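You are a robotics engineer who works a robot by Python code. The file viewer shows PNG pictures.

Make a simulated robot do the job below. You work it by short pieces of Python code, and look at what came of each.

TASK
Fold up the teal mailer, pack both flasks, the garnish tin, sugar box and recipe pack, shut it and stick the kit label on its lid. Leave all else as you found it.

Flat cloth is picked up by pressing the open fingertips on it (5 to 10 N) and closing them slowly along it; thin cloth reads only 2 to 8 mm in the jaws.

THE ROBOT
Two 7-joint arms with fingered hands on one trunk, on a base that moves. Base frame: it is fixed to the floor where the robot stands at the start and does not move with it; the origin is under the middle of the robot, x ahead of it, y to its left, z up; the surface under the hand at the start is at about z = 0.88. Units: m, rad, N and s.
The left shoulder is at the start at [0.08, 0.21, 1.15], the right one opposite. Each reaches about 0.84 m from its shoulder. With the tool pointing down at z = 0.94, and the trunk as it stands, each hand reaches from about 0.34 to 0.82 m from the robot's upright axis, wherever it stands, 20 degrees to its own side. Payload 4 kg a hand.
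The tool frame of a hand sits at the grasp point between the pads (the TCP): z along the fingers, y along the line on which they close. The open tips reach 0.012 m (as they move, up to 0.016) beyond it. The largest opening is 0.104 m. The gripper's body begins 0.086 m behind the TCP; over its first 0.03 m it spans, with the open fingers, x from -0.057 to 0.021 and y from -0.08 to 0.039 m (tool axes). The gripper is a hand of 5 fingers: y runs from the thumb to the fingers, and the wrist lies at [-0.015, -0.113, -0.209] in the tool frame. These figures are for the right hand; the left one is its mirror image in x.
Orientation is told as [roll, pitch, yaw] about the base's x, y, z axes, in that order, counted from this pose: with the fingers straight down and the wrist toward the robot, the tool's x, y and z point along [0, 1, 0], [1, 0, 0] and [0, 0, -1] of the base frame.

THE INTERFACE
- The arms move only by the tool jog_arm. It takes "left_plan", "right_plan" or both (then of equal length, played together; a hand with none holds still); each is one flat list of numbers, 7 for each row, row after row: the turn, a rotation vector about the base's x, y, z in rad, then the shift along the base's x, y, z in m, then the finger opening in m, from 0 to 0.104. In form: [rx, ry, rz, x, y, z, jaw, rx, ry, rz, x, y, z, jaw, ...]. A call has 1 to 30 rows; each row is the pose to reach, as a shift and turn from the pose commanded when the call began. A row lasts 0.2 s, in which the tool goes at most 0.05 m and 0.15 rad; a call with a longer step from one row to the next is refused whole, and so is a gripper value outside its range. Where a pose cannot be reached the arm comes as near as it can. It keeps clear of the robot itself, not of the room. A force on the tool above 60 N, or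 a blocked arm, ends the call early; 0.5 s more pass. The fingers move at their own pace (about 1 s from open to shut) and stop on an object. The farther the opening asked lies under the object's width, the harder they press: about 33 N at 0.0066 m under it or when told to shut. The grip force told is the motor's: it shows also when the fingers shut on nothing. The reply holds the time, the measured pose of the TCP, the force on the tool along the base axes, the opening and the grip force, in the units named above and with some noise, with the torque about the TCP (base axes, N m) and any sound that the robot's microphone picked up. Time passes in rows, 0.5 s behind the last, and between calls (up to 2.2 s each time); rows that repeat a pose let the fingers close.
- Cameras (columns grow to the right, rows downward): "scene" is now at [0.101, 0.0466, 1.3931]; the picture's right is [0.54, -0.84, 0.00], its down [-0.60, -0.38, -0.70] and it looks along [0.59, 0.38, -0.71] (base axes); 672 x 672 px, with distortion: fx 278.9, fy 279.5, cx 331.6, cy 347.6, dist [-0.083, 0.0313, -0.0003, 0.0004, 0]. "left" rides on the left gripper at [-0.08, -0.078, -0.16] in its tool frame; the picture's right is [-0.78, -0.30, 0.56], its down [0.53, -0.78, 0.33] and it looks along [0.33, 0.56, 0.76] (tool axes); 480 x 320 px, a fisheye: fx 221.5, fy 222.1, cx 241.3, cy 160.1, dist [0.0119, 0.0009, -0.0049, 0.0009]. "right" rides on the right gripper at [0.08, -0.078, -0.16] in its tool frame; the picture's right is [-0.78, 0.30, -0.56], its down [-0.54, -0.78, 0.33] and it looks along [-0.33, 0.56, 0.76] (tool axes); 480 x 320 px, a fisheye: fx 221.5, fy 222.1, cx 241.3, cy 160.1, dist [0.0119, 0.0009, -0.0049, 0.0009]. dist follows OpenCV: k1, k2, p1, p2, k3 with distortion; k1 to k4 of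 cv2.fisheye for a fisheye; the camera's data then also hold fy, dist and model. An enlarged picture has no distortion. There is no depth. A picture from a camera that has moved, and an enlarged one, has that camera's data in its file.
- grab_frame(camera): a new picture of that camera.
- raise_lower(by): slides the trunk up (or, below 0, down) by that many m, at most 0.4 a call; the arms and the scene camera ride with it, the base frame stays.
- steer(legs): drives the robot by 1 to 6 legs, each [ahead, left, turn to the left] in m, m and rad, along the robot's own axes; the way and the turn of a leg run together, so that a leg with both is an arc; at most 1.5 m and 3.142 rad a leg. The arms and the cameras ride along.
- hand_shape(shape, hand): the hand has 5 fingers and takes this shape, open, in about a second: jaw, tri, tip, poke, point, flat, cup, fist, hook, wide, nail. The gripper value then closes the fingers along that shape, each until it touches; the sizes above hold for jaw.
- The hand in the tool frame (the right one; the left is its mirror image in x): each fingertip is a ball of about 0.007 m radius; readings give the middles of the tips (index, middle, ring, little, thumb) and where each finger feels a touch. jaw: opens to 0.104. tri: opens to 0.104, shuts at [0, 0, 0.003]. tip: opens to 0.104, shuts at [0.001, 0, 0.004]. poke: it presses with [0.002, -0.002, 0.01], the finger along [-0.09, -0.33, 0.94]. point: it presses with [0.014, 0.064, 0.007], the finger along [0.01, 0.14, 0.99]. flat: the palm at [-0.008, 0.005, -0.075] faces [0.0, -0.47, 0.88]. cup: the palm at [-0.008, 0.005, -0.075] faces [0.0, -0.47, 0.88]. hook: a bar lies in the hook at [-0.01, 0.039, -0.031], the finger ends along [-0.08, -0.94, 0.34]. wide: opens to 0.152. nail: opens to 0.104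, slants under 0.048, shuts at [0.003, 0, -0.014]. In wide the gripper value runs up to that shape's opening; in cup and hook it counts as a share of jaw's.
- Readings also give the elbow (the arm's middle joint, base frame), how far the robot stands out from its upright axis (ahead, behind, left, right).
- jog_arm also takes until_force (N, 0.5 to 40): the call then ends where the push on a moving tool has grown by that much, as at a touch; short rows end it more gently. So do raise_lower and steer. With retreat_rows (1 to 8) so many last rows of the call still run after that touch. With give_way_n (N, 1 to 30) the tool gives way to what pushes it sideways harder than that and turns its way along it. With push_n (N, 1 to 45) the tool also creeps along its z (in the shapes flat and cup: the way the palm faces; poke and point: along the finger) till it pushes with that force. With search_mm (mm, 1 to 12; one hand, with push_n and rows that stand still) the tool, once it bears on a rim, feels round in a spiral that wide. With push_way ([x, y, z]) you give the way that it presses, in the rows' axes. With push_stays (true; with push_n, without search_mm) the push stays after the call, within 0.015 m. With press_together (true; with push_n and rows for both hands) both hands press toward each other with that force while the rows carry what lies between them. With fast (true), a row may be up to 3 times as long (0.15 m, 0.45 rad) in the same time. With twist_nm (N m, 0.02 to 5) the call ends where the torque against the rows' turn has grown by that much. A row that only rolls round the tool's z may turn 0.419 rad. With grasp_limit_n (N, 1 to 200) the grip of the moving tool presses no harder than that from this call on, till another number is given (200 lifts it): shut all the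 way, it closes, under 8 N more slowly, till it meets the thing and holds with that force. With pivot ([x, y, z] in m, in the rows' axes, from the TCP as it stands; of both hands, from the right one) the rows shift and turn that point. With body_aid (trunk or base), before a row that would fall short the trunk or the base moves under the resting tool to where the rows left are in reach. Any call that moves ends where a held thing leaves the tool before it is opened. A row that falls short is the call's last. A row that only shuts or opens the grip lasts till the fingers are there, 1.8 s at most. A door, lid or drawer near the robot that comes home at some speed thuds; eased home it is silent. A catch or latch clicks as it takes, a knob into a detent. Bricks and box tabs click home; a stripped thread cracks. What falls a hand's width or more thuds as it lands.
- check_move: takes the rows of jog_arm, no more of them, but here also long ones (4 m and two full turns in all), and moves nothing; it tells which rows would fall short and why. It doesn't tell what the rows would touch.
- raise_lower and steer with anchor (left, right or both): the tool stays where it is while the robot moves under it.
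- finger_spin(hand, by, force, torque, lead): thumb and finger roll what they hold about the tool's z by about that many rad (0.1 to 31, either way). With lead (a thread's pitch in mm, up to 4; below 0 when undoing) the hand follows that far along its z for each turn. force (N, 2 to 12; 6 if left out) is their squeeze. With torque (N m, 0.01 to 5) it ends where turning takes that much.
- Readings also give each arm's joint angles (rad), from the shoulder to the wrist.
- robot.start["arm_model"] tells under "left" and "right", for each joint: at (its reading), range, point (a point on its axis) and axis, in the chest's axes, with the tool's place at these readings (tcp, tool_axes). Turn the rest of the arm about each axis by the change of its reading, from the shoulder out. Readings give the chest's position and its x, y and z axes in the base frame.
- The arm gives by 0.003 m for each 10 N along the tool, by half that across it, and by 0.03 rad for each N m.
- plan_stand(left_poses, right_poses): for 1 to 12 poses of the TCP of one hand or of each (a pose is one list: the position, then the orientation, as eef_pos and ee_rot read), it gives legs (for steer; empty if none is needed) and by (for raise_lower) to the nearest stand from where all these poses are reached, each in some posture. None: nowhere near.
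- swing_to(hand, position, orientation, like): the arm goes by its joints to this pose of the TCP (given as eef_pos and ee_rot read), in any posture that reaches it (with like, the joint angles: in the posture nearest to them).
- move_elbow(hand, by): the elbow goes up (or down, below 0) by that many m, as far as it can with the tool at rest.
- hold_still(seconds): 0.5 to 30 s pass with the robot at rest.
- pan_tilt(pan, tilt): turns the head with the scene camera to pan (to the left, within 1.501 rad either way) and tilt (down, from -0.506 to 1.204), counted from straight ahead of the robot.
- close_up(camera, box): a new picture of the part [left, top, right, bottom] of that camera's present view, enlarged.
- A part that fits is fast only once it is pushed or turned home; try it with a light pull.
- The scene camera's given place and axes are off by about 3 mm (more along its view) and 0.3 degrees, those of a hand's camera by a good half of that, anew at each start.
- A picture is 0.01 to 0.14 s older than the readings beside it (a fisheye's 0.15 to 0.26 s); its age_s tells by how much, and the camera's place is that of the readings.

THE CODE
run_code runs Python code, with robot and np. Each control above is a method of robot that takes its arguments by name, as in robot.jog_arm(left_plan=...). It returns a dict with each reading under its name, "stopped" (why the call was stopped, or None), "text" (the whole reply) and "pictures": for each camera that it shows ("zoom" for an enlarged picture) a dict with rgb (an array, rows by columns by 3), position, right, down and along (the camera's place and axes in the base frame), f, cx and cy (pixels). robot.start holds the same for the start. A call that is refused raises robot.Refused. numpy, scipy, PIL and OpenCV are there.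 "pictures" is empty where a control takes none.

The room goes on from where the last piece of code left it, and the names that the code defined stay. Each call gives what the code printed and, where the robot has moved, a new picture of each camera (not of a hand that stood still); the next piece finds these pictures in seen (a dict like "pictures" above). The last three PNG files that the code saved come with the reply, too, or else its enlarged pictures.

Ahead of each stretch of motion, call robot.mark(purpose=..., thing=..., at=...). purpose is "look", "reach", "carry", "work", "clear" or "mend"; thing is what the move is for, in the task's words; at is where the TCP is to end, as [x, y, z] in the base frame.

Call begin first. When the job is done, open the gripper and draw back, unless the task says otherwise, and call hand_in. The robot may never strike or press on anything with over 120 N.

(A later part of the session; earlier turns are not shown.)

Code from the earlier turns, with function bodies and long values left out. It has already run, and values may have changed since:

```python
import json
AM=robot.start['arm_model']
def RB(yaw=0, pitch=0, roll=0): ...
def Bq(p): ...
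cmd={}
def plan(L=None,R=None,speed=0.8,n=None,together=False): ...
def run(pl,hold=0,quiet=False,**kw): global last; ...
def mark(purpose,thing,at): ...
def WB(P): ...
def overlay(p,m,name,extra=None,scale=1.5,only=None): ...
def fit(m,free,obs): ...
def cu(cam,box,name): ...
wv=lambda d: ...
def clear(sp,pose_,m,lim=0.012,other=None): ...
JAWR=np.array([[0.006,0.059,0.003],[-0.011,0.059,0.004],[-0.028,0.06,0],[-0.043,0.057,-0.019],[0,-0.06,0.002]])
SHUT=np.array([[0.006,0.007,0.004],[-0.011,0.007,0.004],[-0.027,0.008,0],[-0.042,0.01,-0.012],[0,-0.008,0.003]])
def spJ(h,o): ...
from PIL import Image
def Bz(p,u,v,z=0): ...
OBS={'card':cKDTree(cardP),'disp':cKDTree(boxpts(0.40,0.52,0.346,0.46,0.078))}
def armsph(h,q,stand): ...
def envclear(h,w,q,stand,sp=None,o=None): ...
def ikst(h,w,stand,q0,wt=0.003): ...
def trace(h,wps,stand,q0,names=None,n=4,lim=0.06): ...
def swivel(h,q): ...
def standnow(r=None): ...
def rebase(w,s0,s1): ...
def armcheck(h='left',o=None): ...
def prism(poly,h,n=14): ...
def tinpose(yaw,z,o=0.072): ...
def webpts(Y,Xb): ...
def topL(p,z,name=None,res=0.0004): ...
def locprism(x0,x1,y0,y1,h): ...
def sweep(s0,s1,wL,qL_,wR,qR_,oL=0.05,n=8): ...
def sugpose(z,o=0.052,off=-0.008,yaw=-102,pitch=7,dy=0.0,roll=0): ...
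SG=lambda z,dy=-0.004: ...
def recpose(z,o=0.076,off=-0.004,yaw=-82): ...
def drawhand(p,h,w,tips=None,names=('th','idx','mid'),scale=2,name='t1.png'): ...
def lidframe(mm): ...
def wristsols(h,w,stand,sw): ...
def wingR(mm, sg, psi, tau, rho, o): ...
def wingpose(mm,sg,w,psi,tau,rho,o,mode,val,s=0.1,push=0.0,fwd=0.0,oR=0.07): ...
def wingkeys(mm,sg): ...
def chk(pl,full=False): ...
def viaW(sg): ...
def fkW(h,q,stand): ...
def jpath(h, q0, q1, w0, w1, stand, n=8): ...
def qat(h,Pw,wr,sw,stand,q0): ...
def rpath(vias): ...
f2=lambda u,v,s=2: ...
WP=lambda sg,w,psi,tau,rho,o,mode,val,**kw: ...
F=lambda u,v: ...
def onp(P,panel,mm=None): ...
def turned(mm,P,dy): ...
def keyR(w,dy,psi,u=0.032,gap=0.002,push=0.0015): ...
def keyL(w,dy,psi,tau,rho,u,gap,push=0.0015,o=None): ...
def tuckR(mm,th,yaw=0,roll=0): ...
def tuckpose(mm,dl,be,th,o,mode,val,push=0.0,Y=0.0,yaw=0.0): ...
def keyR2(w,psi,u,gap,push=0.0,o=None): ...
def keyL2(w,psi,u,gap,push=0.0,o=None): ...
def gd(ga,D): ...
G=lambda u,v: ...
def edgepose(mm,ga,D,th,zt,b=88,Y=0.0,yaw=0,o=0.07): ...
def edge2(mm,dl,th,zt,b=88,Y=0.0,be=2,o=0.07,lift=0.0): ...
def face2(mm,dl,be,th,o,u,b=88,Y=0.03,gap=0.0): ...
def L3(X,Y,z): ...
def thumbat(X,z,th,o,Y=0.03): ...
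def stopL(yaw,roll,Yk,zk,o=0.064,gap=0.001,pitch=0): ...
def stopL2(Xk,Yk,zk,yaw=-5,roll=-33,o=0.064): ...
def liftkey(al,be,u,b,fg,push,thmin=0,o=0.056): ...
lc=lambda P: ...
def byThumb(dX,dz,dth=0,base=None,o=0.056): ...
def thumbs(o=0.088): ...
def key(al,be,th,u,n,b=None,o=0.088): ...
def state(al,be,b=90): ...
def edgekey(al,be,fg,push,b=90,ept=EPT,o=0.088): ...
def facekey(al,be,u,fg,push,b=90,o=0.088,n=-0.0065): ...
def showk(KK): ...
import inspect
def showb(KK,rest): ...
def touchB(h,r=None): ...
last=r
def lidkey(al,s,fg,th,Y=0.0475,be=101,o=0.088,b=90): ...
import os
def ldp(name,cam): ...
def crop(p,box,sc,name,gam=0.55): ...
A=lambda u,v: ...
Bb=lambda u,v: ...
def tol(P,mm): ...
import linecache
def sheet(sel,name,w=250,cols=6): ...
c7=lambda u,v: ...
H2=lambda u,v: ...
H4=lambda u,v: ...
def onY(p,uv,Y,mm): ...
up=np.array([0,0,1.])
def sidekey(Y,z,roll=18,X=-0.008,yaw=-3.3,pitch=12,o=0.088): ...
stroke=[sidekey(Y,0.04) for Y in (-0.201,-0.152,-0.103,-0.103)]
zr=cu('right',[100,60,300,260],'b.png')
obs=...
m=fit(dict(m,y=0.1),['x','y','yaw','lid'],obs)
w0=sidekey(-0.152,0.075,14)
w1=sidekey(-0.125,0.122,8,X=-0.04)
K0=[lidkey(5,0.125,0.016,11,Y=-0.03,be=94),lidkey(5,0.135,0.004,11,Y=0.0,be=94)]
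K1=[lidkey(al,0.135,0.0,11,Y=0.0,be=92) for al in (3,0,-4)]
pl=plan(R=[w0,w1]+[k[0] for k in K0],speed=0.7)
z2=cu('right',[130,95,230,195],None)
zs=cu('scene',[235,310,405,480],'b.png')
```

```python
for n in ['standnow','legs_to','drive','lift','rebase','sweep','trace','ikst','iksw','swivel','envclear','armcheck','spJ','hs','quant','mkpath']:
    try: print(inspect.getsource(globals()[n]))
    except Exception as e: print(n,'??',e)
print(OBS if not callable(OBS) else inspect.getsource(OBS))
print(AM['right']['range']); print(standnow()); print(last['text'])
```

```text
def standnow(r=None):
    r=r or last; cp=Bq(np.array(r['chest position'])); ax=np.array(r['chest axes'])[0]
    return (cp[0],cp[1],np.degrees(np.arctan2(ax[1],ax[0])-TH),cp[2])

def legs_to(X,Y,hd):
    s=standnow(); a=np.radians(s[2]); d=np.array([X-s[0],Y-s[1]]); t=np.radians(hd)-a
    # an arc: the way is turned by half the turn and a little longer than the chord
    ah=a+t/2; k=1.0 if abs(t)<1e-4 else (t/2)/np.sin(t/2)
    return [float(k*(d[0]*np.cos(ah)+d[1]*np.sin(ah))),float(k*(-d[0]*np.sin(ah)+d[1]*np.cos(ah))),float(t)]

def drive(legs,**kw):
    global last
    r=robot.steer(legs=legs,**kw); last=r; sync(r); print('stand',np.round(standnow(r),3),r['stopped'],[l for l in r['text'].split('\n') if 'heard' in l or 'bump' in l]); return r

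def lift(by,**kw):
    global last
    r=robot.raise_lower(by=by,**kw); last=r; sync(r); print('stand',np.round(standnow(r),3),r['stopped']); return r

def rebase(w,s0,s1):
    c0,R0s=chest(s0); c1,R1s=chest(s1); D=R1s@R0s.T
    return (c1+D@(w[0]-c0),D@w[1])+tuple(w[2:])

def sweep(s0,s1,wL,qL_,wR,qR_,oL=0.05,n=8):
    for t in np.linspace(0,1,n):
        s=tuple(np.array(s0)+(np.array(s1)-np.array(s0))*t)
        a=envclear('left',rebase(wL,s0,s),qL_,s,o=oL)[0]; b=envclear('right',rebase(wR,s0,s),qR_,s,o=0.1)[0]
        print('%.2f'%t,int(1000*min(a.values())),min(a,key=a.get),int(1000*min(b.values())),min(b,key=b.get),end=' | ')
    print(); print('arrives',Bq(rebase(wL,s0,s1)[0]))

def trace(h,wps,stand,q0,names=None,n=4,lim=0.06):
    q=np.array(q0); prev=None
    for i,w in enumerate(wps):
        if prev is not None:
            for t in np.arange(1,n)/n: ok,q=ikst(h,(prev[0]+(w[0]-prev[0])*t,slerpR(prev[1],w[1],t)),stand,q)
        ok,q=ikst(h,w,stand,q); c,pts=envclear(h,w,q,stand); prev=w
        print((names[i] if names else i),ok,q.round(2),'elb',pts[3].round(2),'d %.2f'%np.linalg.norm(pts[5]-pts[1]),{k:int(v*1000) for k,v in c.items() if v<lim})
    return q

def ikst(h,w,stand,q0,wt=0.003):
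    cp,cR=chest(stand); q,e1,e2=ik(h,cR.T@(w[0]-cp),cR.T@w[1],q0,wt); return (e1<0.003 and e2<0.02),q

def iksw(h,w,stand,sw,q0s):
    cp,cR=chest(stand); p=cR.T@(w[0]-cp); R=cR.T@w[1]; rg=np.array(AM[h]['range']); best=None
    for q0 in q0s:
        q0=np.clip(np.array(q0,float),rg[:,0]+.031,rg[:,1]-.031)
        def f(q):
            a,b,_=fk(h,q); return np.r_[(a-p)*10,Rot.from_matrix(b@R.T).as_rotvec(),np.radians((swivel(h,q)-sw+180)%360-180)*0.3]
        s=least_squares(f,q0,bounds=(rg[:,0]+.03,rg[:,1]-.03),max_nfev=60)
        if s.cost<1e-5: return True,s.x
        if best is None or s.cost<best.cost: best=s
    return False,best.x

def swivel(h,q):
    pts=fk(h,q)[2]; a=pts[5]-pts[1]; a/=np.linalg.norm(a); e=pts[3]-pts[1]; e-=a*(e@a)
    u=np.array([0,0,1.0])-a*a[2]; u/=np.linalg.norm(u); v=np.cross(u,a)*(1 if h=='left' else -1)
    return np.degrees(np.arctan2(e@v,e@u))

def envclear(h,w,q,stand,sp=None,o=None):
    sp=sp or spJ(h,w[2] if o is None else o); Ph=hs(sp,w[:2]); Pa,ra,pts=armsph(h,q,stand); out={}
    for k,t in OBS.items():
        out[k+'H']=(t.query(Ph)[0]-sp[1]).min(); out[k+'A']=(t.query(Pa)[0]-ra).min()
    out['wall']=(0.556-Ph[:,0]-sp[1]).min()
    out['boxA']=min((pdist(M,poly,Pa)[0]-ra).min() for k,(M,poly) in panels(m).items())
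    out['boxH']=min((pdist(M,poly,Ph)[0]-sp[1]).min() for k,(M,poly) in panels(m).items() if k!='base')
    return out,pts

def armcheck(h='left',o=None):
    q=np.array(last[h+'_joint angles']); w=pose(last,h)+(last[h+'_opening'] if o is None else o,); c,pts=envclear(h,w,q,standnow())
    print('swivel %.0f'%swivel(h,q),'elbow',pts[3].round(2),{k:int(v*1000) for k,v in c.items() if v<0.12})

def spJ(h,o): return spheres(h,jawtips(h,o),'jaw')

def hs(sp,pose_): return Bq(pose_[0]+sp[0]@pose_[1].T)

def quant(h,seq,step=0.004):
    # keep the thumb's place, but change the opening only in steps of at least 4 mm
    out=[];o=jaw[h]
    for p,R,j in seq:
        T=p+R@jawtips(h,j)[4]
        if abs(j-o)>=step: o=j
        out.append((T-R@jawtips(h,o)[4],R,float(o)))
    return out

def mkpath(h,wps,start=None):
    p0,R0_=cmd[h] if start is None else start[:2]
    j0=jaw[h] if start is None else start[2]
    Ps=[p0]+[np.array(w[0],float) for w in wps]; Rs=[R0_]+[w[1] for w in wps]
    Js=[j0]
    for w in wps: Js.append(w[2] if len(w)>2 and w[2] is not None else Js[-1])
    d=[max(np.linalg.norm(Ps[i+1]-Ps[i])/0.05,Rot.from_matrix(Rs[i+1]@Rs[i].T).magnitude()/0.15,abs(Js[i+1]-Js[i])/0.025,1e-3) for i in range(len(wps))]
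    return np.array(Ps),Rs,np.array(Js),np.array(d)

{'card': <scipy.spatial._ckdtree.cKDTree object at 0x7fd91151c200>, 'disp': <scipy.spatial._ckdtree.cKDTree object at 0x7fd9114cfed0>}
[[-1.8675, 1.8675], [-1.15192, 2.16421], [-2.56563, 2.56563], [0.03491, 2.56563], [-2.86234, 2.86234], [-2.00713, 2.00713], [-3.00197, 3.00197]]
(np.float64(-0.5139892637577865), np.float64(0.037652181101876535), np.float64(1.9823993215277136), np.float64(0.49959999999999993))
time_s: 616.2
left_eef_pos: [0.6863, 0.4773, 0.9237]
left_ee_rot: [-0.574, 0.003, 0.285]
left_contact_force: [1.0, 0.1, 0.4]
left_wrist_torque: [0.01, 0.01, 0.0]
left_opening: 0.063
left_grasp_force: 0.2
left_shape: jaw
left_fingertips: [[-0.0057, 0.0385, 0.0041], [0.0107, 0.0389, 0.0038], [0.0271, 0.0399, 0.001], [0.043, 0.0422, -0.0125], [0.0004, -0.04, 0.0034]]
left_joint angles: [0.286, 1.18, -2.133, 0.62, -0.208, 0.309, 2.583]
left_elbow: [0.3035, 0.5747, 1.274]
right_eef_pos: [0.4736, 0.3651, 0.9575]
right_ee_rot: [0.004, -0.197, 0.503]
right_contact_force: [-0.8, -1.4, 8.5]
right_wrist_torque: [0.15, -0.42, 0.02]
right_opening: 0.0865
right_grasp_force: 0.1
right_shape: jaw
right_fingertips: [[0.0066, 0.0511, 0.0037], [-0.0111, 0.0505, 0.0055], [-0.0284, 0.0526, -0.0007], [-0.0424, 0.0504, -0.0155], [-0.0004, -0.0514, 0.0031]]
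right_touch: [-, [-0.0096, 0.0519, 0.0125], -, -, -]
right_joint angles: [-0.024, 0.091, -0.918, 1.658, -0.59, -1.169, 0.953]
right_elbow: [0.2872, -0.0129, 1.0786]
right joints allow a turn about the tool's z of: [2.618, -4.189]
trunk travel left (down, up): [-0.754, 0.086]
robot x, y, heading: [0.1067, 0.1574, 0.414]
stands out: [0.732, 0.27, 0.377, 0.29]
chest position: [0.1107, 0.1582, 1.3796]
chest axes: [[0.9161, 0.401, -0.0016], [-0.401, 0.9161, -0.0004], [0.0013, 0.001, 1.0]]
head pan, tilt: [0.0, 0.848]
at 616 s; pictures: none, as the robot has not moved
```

```python
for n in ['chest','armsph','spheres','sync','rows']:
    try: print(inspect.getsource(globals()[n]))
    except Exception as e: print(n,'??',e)
print(SHUT,JAWR)
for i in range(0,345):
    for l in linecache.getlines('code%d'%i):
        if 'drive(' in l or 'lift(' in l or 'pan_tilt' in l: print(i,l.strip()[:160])
zc2=cu('scene',[185,280,275,370],'a.png')
Image.open('pics/606_zoom.png').save('b.png'); Image.open('pics/594_zoom.png').resize((960,960)).save('c.png')
```

```text
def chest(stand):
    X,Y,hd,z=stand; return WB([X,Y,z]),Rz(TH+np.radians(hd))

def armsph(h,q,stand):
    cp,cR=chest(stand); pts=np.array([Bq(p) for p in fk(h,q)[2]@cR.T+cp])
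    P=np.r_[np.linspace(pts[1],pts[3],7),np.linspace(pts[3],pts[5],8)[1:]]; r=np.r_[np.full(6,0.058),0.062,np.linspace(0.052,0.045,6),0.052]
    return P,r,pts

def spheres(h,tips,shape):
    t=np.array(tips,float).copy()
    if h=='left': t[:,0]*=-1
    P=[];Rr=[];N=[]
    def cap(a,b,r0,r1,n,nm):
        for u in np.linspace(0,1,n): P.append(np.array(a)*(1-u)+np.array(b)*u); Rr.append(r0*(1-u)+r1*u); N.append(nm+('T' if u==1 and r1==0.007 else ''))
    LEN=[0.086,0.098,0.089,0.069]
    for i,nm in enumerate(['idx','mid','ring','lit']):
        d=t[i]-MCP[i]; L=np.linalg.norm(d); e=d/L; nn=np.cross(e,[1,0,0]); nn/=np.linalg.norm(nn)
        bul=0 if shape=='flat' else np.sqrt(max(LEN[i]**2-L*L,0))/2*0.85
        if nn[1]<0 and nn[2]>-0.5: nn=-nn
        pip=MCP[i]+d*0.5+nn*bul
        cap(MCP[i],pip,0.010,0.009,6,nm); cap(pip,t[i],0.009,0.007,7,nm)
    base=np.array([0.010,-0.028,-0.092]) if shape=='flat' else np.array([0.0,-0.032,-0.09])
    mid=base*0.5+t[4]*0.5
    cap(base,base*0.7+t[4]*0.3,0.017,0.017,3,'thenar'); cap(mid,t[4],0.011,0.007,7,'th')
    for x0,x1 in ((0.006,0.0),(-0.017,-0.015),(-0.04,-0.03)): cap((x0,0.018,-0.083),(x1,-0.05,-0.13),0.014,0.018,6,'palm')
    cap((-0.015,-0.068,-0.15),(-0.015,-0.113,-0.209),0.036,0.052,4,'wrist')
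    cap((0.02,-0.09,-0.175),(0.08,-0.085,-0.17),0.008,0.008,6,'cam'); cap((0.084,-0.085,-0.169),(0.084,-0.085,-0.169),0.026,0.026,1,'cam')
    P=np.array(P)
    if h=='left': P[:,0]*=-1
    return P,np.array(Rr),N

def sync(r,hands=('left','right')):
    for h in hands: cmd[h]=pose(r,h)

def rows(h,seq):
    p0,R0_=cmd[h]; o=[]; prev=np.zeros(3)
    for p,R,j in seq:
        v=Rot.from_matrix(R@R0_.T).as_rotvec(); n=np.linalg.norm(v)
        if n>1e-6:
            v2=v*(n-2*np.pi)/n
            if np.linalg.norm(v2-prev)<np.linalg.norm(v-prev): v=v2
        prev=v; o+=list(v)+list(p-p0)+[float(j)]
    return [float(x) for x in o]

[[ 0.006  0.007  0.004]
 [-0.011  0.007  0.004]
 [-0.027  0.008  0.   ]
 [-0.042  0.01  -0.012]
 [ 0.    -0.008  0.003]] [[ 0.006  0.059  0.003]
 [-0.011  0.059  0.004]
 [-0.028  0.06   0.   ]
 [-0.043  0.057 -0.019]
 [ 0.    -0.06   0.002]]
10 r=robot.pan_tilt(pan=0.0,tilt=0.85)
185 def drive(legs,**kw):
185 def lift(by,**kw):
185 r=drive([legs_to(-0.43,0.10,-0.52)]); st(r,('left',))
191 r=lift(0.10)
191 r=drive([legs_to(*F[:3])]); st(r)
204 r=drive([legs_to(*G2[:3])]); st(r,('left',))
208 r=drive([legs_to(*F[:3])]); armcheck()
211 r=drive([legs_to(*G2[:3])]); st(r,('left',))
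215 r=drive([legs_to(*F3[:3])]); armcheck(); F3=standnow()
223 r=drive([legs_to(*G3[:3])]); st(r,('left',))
at 616 s; pictures: a.png, b.png, c.png
```

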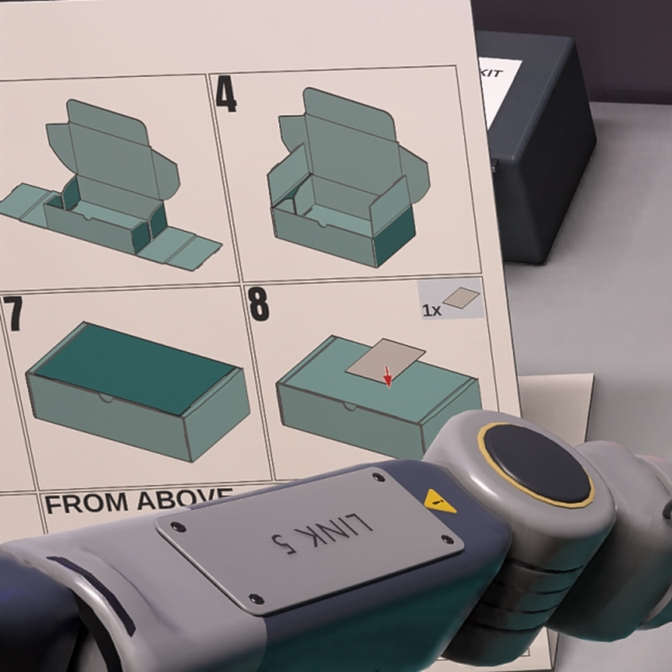

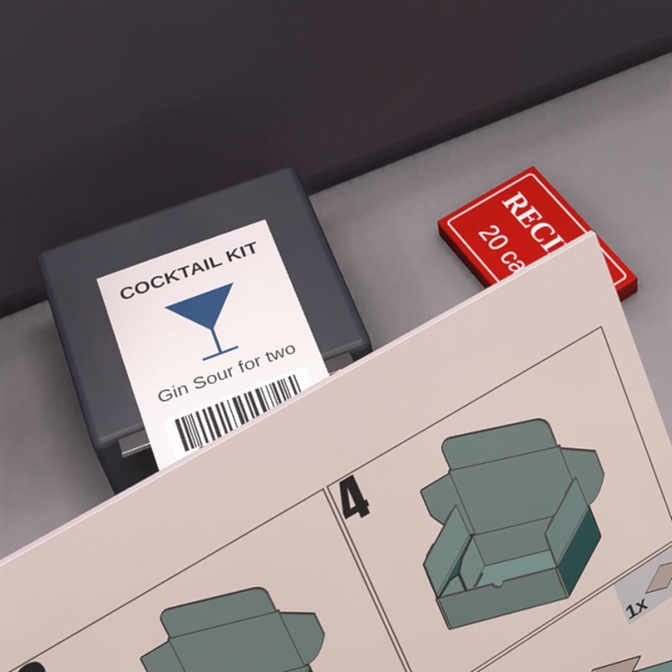

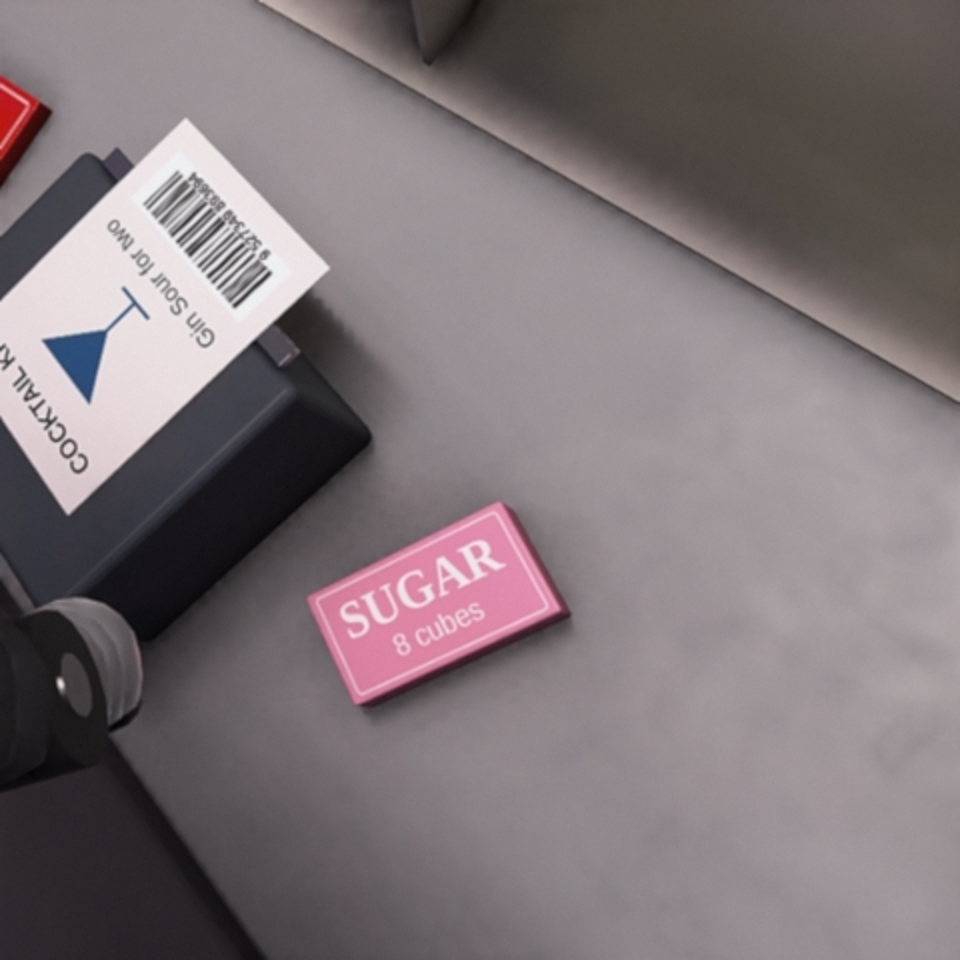

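```python
m=dict(m,lid=92,tuck=88)
LABn=np.array([[0.3795,0.382],[0.3857,0.4574]]); eY=(LABn[1]-LABn[0])/np.linalg.norm(LABn[1]-LABn[0]); eX=np.array([eY[1],-eY[0]]); labyaw=np.degrees(np.arctan2(eX[1],eX[0])); print(labyaw)
PSI=70
pk=(WB(np.r_[LABn[0]+eX*0.011+eY*0.013,0.078]),RB(PSI,61,0),0.03)
psi2=PSI+m['yaw']-labyaw
plc=(WB(L3(-0.0455,-0.045,0.103)),RB(psi2,66,0),0.0)
pre=(pk[0]-wv([0.09*np.cos(np.radians(PSI)),0.09*np.sin(np.radians(PSI)),-0.01]),pk[1],0.035)
prs=(WB(L3(-0.05,-0.02,0.085)),RB(35,20,0),0.05)
qR=np.array(last['right_joint angles']); qL=np.array(last['left_joint angles'])
s0=standnow(); print(armsph('right',qR,s0)[2].round(3))
seeds=[qR,[0,0.8,-0.8,1.2,0,0,0],[-0.5,0.9,-1,1.0,-1,-1,1],[-0.5,0.9,-1,1.0,1,1,-1]]
for S_ in [(-0.22,0.2,0,0.42),(-0.26,0.22,0,0.42),(-0.28,0.2,10,0.42),(-0.30,0.17,20,0.42),(-0.25,0.17,10,0.46)]:
    print('STAND',S_)
    for nm,w in (('pre',pre),('pick',pk),('place',plc),('press',prs)):
        ok,q=ikst('right',w,S_,[0,0.6,-0.8,1.2,0,-0.5,0.5]); c,pts=envclear('right',w,q,S_)
        print('  ',nm,ok,q.round(2),'sw %.0f'%swivel('right',q),'elb',pts[3].round(2),'wr',pts[5].round(2),'d %.2f'%np.linalg.norm(pts[5]-pts[1]),{k:int(v*1000) for k,v in c.items() if v<0.06})
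```

```text
-4.700748434413812
[[-0.429 -0.172  0.569]
 [-0.429 -0.172  0.499]
 [-0.421 -0.171  0.41 ]
 [-0.412 -0.186  0.2  ]
 [-0.363 -0.109  0.233]
 [-0.251  0.06   0.263]
 [-0.199  0.066  0.216]]
STAND (-0.22, 0.2, 0, 0.42)
   pre True [ 0.18  0.77 -1.19  0.66 -0.21  0.9   0.88] sw 127 elb [ 0.05 -0.07  0.2 ] wr [0.29 0.08 0.09] d 0.55 {'dispH': 51, 'boxA': 36}
   pick False [-0.34  0.95 -0.92  0.06 -0.1   1.04  0.78] sw 128 elb [0.09 0.05 0.24] wr [0.32 0.17 0.08] d 0.60 {'cardH': 54, 'dispH': 9}
   place True [-0.36 -0.57  0.78  1.6   2.09 -1.98 -1.88] sw 132 elb [-0.31 -0.06  0.17] wr [-0.05 -0.19  0.08] d 0.39 {'boxH': 7}
   press True [ 1.11 -1.12  0.28  2.39  1.18 -1.69 -2.  ] sw 109 elb [-0.26  0.24  0.31] wr [-0.18 -0.04  0.24] d 0.18 {'boxH': -6}
STAND (-0.26, 0.22, 0, 0.42)
   pre True [ 0.04  0.88 -1.09  0.36 -0.2   1.08  0.9 ] sw 124 elb [ 0.04 -0.02  0.22] wr [0.29 0.08 0.09] d 0.58 {'dispH': 51, 'boxA': 47}
   pick False [-0.3   0.99 -0.96  0.06 -0.09  0.95  0.81] sw 126 elb [0.06 0.06 0.25] wr [0.3  0.17 0.1 ] d 0.60 {'cardH': 54, 'dispH': 9}
   place True [-0.56 -0.47  0.99  1.51  2.1  -1.98 -1.81] sw 139 elb [-0.31 -0.06  0.16] wr [-0.05 -0.19  0.08] d 0.41 {'boxH': 7}
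   press False [ 1.84  1.41 -2.54  2.44  0.65 -0.38  0.21] sw 77 elb [-0.27 -0.28  0.39] wr [-0.1  -0.05  0.28] d 0.17 {'boxH': -6}
STAND (-0.28, 0.2, 10, 0.42)
   pre True [ 0.29  0.82 -1.13  0.51 -0.22  1.    0.91] sw 126 elb [ 0.04 -0.04  0.21] wr [0.29 0.08 0.09] d 0.57 {'dispH': 51, 'boxA': 41}
   pick False [-0.13  0.97 -0.94  0.06 -0.1   1.    0.8 ] sw 127 elb [0.07 0.06 0.24] wr [0.31 0.17 0.09] d 0.60 {'cardH': 54, 'dispH': 9}
   place True [-0.33 -0.51  0.93  1.54  2.11 -1.98 -1.83] sw 135 elb [-0.31 -0.06  0.16] wr [-0.05 -0.19  0.08] d 0.40 {'boxH': 7}
   press False [ 1.84  1.46 -2.54  2.49  0.42 -0.5   0.57] sw 75 elb [-0.21 -0.29  0.4 ] wr [-0.09 -0.04  0.3 ] d 0.15 {'boxH': -6}
STAND (-0.3, 0.17, 20, 0.42)
   pre True [ 0.5   0.79 -1.15  0.59 -0.23  0.95  0.9 ] sw 127 elb [ 0.05 -0.05  0.2 ] wr [0.29 0.08 0.09] d 0.56 {'dispH': 51, 'boxA': 37}
   pick False [ 0.03  0.96 -0.93  0.06 -0.11  1.02  0.79] sw 128 elb [0.08 0.06 0.24] wr [0.31 0.17 0.09] d 0.60 {'cardH': 54, 'dispH': 9}
   place True [-0.08 -0.54  0.86  1.57  2.1  -1.98 -1.85] sw 133 elb [-0.31 -0.06  0.17] wr [-0.05 -0.19  0.08] d 0.40 {'boxH': 7}
   press True [ 1.14 -1.12  0.27  2.39  1.26 -1.44 -1.82] sw 109 elb [-0.35  0.2   0.31] wr [-0.18 -0.04  0.24] d 0.18 {'boxH': -6}
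STAND (-0.25, 0.17, 10, 0.46)
   pre True [ 0.19  0.75 -1.07  0.44 -0.19  1.01  0.79] sw 129 elb [ 0.06 -0.04  0.23] wr [0.29 0.08 0.09] d 0.58 {'dispH': 51, 'boxA': 58}
   pick False [-0.21  0.91 -0.91  0.06 -0.04  0.94  0.69] sw 129 elb [0.08 0.05 0.27] wr [0.3  0.17 0.1 ] d 0.60 {'cardH': 54, 'dispH': 9}
   place False [ 1.84  0.97 -2.54  1.38  2.8  -1.57 -2.51] sw 71 elb [-0.17 -0.28  0.3 ] wr [ 0.01 -0.19  0.08] d 0.44 {'boxH': 7}
   press True [ 1.34 -1.12  0.24  2.25  1.12 -1.65 -2.14] sw 94 elb [-0.24  0.23  0.35] wr [-0.18 -0.04  0.24] d 0.22 {'boxH': -6}
at 616 s; pictures: none, as the robot has not moved
```

```python
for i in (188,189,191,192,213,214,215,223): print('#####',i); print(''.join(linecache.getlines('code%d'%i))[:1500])
fs=[f for f in sorted(os.listdir('pics'),key=lambda s:int(s.split('_')[0]) if s[0].isdigit() else 0) if f.endswith('scene.png') and 615<=int(f.split('_')[0])<=645]; print(fs)
Image.open('pics/'+fs[2]).resize((1008,1008)).save('a.png')
print(robot.start['text'][:3000] if 'text' in robot.start else robot.start.keys())
```

```text
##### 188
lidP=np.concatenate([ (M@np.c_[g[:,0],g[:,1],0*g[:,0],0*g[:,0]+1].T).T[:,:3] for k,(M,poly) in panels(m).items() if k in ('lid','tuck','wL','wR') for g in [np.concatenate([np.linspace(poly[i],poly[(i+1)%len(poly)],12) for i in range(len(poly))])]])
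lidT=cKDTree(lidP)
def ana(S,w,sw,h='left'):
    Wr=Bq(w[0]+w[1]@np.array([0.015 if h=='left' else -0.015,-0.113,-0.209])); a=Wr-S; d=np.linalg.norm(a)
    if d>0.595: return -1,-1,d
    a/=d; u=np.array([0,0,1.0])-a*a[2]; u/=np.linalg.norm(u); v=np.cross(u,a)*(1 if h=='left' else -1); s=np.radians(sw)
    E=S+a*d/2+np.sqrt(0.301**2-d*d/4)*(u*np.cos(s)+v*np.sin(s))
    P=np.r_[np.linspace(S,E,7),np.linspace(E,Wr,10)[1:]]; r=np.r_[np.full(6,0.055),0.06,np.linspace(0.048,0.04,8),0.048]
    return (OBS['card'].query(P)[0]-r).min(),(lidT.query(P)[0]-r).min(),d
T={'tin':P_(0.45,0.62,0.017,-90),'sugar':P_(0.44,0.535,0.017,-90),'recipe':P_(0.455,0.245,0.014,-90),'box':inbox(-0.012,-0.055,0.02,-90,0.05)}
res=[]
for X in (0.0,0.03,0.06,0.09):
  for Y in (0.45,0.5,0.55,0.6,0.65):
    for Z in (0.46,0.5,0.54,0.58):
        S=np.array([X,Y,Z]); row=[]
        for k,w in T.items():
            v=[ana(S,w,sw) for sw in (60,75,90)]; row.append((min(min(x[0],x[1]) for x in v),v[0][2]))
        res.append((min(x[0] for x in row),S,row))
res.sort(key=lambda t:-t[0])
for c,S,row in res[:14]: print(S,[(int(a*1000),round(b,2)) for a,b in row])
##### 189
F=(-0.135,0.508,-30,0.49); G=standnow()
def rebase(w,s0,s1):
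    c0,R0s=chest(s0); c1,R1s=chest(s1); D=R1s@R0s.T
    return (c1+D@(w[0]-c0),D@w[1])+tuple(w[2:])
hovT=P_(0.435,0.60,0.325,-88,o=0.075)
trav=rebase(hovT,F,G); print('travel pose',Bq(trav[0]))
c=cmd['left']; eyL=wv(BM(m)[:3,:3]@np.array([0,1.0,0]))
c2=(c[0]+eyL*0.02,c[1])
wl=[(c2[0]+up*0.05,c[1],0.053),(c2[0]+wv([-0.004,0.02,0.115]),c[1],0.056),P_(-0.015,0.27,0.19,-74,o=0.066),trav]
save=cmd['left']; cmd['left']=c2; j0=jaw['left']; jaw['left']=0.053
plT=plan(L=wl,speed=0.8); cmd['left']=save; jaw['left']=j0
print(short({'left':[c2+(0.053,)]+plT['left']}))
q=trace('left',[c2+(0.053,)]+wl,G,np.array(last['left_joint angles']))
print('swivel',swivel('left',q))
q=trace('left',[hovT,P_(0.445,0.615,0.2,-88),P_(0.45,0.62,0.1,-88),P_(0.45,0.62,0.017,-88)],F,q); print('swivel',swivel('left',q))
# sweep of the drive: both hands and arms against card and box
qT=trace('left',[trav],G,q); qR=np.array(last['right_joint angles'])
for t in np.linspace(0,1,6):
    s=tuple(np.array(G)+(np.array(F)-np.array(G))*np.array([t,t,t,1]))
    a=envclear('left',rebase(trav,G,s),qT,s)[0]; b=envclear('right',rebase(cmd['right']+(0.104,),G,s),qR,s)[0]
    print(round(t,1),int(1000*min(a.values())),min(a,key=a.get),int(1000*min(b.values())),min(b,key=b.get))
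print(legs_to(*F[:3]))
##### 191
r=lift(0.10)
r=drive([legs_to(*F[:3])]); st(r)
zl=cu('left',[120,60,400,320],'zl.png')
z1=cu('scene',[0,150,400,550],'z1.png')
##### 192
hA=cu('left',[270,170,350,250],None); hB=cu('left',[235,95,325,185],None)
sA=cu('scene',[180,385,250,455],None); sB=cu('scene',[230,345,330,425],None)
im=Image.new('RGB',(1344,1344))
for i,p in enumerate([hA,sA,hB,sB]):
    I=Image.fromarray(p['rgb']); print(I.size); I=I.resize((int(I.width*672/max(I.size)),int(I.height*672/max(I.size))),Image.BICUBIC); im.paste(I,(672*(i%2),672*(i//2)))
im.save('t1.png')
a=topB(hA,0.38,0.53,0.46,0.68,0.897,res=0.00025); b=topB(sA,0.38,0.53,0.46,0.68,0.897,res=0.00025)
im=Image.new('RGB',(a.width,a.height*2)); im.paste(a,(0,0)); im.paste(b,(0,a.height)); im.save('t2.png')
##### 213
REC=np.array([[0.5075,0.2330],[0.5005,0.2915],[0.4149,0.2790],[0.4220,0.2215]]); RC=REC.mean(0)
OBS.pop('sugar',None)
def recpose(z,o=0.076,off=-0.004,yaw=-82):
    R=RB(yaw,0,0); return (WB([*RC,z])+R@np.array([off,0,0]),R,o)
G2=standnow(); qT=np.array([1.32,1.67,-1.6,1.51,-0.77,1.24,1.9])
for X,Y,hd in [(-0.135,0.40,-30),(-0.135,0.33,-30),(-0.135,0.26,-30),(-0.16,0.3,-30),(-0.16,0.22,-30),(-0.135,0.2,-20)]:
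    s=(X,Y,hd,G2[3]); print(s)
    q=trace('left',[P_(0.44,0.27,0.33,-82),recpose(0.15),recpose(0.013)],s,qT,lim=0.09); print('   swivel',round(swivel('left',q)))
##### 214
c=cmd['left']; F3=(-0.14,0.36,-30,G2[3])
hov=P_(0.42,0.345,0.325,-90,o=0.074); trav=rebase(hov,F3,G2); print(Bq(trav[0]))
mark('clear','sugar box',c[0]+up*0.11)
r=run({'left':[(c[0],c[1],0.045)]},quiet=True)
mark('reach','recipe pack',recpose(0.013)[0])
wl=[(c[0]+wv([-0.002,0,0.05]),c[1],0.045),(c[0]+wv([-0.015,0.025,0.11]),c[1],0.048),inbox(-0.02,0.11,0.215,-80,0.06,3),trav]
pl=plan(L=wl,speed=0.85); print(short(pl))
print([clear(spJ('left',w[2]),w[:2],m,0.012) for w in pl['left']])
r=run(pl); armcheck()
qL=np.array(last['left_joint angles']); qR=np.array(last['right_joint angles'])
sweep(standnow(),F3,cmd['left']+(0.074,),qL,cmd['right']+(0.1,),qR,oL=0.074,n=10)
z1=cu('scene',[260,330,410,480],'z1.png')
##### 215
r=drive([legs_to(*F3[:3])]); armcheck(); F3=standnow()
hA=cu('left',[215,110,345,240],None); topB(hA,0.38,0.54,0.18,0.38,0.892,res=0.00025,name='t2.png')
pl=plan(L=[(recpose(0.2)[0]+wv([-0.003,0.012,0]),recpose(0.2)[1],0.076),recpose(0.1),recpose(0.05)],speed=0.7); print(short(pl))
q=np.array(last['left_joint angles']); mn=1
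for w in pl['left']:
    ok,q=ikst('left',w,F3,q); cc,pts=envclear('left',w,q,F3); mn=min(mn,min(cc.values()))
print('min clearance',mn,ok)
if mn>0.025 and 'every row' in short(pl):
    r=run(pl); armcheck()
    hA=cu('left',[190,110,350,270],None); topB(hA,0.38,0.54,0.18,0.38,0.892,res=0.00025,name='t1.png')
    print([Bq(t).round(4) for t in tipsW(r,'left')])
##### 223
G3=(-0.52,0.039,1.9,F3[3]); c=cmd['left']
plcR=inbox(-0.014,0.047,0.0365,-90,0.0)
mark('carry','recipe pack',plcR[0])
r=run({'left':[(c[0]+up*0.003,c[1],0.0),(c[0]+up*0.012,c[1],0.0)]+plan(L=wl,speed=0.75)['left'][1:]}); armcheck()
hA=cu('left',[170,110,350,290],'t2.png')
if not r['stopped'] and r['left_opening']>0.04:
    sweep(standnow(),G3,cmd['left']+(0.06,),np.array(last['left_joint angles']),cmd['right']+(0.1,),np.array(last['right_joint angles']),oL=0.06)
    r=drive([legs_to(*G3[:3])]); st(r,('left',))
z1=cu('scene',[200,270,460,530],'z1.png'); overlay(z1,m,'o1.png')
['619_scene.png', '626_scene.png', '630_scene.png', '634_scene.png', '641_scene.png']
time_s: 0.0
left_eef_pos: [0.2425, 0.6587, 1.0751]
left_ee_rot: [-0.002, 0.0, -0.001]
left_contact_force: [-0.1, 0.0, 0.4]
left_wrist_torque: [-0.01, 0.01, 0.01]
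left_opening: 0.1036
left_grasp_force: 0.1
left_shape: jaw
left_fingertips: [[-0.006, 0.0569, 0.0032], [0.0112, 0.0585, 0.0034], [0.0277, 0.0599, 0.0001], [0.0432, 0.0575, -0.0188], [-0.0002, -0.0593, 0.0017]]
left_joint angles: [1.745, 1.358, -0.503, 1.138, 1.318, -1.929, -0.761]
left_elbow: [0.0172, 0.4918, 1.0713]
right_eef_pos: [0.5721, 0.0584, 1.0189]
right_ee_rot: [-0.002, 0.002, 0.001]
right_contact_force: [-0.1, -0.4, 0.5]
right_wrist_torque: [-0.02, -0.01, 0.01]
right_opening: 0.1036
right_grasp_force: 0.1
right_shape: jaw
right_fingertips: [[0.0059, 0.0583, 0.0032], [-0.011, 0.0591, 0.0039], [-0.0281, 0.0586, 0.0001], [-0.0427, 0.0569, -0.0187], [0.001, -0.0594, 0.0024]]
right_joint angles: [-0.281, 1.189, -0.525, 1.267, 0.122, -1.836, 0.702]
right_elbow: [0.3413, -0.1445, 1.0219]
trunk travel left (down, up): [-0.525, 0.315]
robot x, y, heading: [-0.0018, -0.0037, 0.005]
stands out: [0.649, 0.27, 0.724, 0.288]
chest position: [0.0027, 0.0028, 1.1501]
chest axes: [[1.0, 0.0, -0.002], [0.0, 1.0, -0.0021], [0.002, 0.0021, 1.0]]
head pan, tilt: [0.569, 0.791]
at 616 s; pictures: a.png
```

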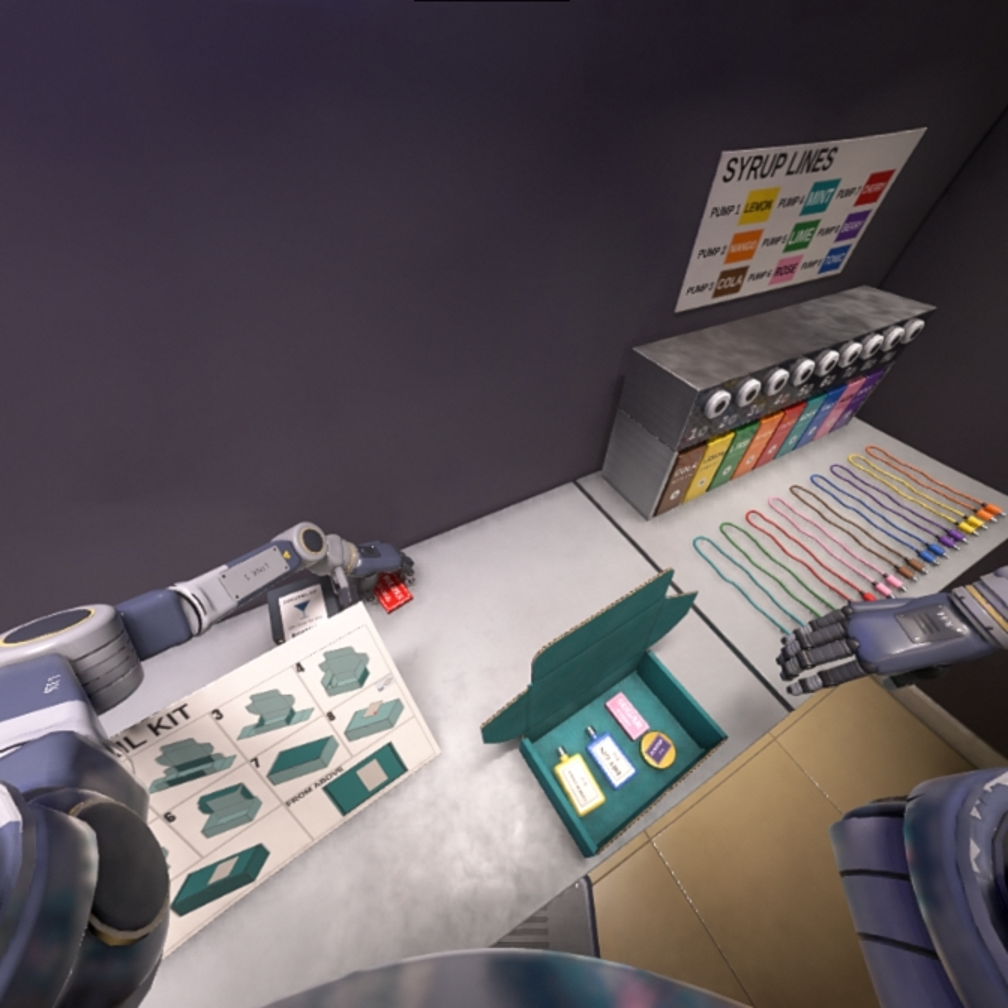

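```python
s0=standnow(); hdv=np.array([np.cos(np.radians(PSI)),np.sin(np.radians(PSI)),0])
pre=(pk[0]-wv(hdv*0.06)+up*0.003,pk[1],0.035)
hov=(WB([0.345,0.25,0.19]),RB(PSI-8,52,0),0.05)
out=(WB([0.345,0.22,0.15]),RB(PSI,61,0),0.0)
for SN in [(-0.16,0.22,10,s0[3]),(-0.16,0.24,0,s0[3]),(-0.17,0.2,15,s0[3])]:
    print('NEAR',SN); trv=rebase(hov,SN,s0); print(' travel pose now',Bq(trv[0]))
    q=trace('right',[cmd['right']+(0.088,),(cmd['right'][0]+up*0.05,cmd['right'][1],0.088),trv],s0,qR,n=6)
    q=trace('right',[hov,pre,pk,(pk[0]+up*0.04,pk[1],0.0),out],SN,q,['hov','pre','pick','up','out'])
    for SF in [(-0.45,0.04,2,s0[3]),(-0.45,0.0,15,s0[3])]:
        arr=rebase(out,SN,SF); print(' FAR',SF,'arrives',Bq(arr[0]))
        q2=trace('right',[arr,plc],SF,q,['arr','place'])
```

```text
NEAR (-0.16, 0.22, 10, np.float64(0.49959999999999993))
 travel pose now [-0.0097 -0.0031  0.19  ]
0 True [-0.03  0.1  -0.92  1.63 -0.58 -1.17  0.97] elb [-0.41 -0.19  0.2 ] d 0.38 {'boxH': -7}
1 True [-0.06  0.18 -0.92  1.75 -0.51 -1.33  0.91] elb [-0.39 -0.18  0.2 ] d 0.35 {'boxH': 42}
2 True [ 0.21  0.05 -0.08  1.55  1.53 -1.04 -1.52] elb [-0.43 -0.17  0.2 ] d 0.40 {}
hov True [ 0.21  0.05 -0.08  1.55  1.53 -1.04 -1.52] elb [-0.05  0.02  0.2 ] d 0.40 {'boxA': 56}
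pre True [-0.02  0.36 -0.07  0.7   2.05 -1.14 -2.22] elb [0.04 0.04 0.21] d 0.55 {'dispH': 26, 'boxA': 43}
pick True [-0.18  0.54 -0.03  0.44  2.16 -1.09 -2.36] elb [0.08 0.07 0.23] d 0.58 {'cardH': 54, 'dispH': 9}
up True [-0.15  0.45 -0.07  0.71  2.09 -0.99 -2.18] elb [0.06 0.06 0.22] d 0.55 {'cardH': 44, 'dispH': 24}
out True [ 0.26  0.16  0.03  1.18  1.76 -1.37 -1.83] elb [-0.02  0.02  0.2 ] d 0.48 {'boxA': 46}
 FAR (-0.45, 0.04, 2, np.float64(0.49959999999999993)) arrives [ 0.0501 -0.0303  0.15  ]
arr True [ 0.26  0.16  0.03  1.18  1.76 -1.37 -1.83] elb [-0.34 -0.17  0.2 ] d 0.48 {'boxH': 51}
place True [ 0.15  0.18 -0.07  0.93  1.82 -1.59 -2.04] elb [-0.33 -0.17  0.2 ] d 0.52 {'boxH': 7}
 FAR (-0.45, 0.0, 15, np.float64(0.49959999999999993)) arrives [0.0531 0.044  0.15  ]
arr True [ 0.26  0.16  0.03  1.18  1.76 -1.37 -1.83] elb [-0.29 -0.18  0.2 ] d 0.48 {'boxH': 51}
place True [ 0.26  0.03  0.02  1.09  1.83 -1.56 -2.04] elb [-0.33 -0.18  0.2 ] d 0.49 {'boxH': 7}
NEAR (-0.16, 0.24, 0, np.float64(0.49959999999999993))
 travel pose now [-0.0096  0.0651  0.19  ]
0 True [-0.03  0.1  -0.92  1.63 -0.58 -1.17  0.97] elb [-0.41 -0.19  0.2 ] d 0.38 {'boxH': -7}
1 True [-0.06  0.18 -0.92  1.75 -0.51 -1.33  0.91] elb [-0.39 -0.18  0.2 ] d 0.35 {'boxH': 42}
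2 True [ 0.25  0.18 -0.32  1.43  1.59 -1.01 -1.53] elb [-0.4  -0.18  0.2 ] d 0.43 {}
hov True [ 0.25  0.18 -0.32  1.43  1.59 -1.01 -1.53] elb [-0.05  0.01  0.2 ] d 0.43 {'boxA': 58}
pre True [-0.14  0.52 -0.2   0.48  2.16 -1.17 -2.29] elb [0.05 0.04 0.23] d 0.57 {'dispH': 26, 'boxA': 56}
pick True [-0.32  0.76 -0.12  0.06  2.28 -1.19 -2.48] elb [0.1  0.09 0.27] d 0.60 {'cardH': 54, 'dispH': 9}
up True [-0.27  0.6  -0.19  0.49  2.21 -1.04 -2.25] elb [0.07 0.06 0.24] d 0.57 {'cardH': 44, 'dispH': 24}
out True [ 0.24  0.29 -0.2   1.04  1.84 -1.33 -1.86] elb [-0.02  0.01  0.21] d 0.50 {'boxA': 49}
 FAR (-0.45, 0.04, 2, np.float64(0.49959999999999993)) arrives [0.0554 0.0376 0.15  ]
arr True [ 0.24  0.29 -0.2   1.04  1.84 -1.33 -1.86] elb [-0.3  -0.19  0.21] d 0.50 {'boxH': 51}
place True [ 0.26  0.18 -0.21  0.93  1.86 -1.58 -2.05] elb [-0.33 -0.18  0.2 ] d 0.52 {'boxH': 7}
 FAR (-0.45, 0.0, 15, np.float64(0.49959999999999993)) arrives [0.043  0.1114 0.15  ]
arr True [ 0.24  0.29 -0.2   1.04  1.84 -1.33 -1.86] elb [-0.25 -0.19  0.21] d 0.50 {'boxH': 47}
place True [ 0.37  0.03 -0.1   1.09  1.83 -1.56 -2.04] elb [-0.33 -0.18  0.2 ] d 0.49 {'boxH': 7}
NEAR (-0.17, 0.2, 15, np.float64(0.49959999999999993))
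 travel pose now [-0.001  -0.0296  0.19  ]
0 True [-0.03  0.1  -0.92  1.63 -0.58 -1.17  0.97] elb [-0.41 -0.19  0.2 ] d 0.38 {'boxH': -7}
1 True [-0.06  0.18 -0.92  1.75 -0.51 -1.33  0.91] elb [-0.39 -0.18  0.2 ] d 0.35 {'boxH': 42}
2 True [ 0.21  0.03 -0.02  1.57  1.53 -1.01 -1.52] elb [-0.44 -0.17  0.2 ] d 0.40 {}
hov True [ 0.21  0.03 -0.02  1.57  1.53 -1.01 -1.52] elb [-0.05  0.01  0.2 ] d 0.40 {'boxA': 56}
pre True [ 0.    0.35 -0.01  0.72  2.03 -1.12 -2.23] elb [0.04 0.04 0.21] d 0.55 {'dispH': 26, 'boxA': 42}
pick True [-0.14  0.52  0.02  0.46  2.14 -1.07 -2.36] elb [0.08 0.07 0.23] d 0.58 {'cardH': 54, 'dispH': 9}
up True [-0.12  0.44 -0.02  0.73  2.07 -0.97 -2.18] elb [0.06 0.06 0.22] d 0.55 {'cardH': 44, 'dispH': 24}
out True [ 0.27  0.14  0.09  1.21  1.75 -1.35 -1.84] elb [-0.02  0.02  0.2 ] d 0.47 {'boxA': 45}
 FAR (-0.45, 0.04, 2, np.float64(0.49959999999999993)) arrives [ 0.0563 -0.0564  0.15  ]
arr True [ 0.27  0.14  0.09  1.21  1.75 -1.35 -1.84] elb [-0.34 -0.17  0.2 ] d 0.47 {'boxH': 58}
place True [ 0.13  0.18 -0.03  0.93  1.81 -1.6  -2.04] elb [-0.33 -0.17  0.2 ] d 0.52 {'boxH': 7}
 FAR (-0.45, 0.0, 15, np.float64(0.49959999999999993)) arrives [0.065 0.02  0.15 ]
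arr True [ 0.27  0.14  0.09  1.21  1.75 -1.35 -1.84] elb [-0.3  -0.18  0.2 ] d 0.47 {'boxH': 50}
place True [ 0.23  0.03  0.05  1.09  1.82 -1.56 -2.04] elb [-0.33 -0.18  0.2 ] d 0.49 {'boxH': 7}
at 616 s; pictures: none, as the robot has not moved
```

```python
ax_=[]
for f in sorted(os.listdir('pics')):
    if f.endswith('left.json') or f.endswith('right.json'):
        d=json.load(open('pics/'+f))
        if 'along' not in d: continue
        n=f.split('_')[0]
        try: sc=json.load(open('pics/%s_scene.json'%n))
        except: continue
        tgt=np.array(sc['position'])-[0,0,0.45]; v=tgt-np.array(d['position']); v/=np.linalg.norm(v)
        ax_.append((np.degrees(np.arccos(v@np.array(d['along']))),abs(v@np.array(d['down'])),f[:-5]))
ax_.sort(); print([(int(a),round(b,2),c) for a,b,c in ax_[:25]])
sheet([c+'.png' for a,b,c in ax_[:36:3]],'a.png',w=400,cols=4)
```

```text
[(40, np.float64(0.53), '143_right'), (45, np.float64(0.29), '162_right'), (45, np.float64(0.29), '165_right'), (45, np.float64(0.29), '168_right'), (48, np.float64(0.74), '532_right'), (48, np.float64(0.74), '535_right'), (48, np.float64(0.75), '515_right'), (48, np.float64(0.75), '524_right'), (48, np.float64(0.75), '526_right'), (48, np.float64(0.75), '539_right'), (48, np.float64(0.75), '541_right'), (48, np.float64(0.75), '565_right'), (48, np.float64(0.75), '569_right'), (48, np.float64(0.75), '574_right'), (48, np.float64(0.75), '578_right'), (48, np.float64(0.75), '559_right'), (48, np.float64(0.75), '546_right'), (48, np.float64(0.75), '551_right'), (48, np.float64(0.75), '582_right'), (48, np.float64(0.75), '614_right'), (48, np.float64(0.75), '646_right'), (48, np.float64(0.75), '649_right'), (48, np.float64(0.75), '651_right'), (48, np.float64(0.75), '661_right'), (48, np.float64(0.75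), '619_right')]
at 616 s; pictures: a.png
```

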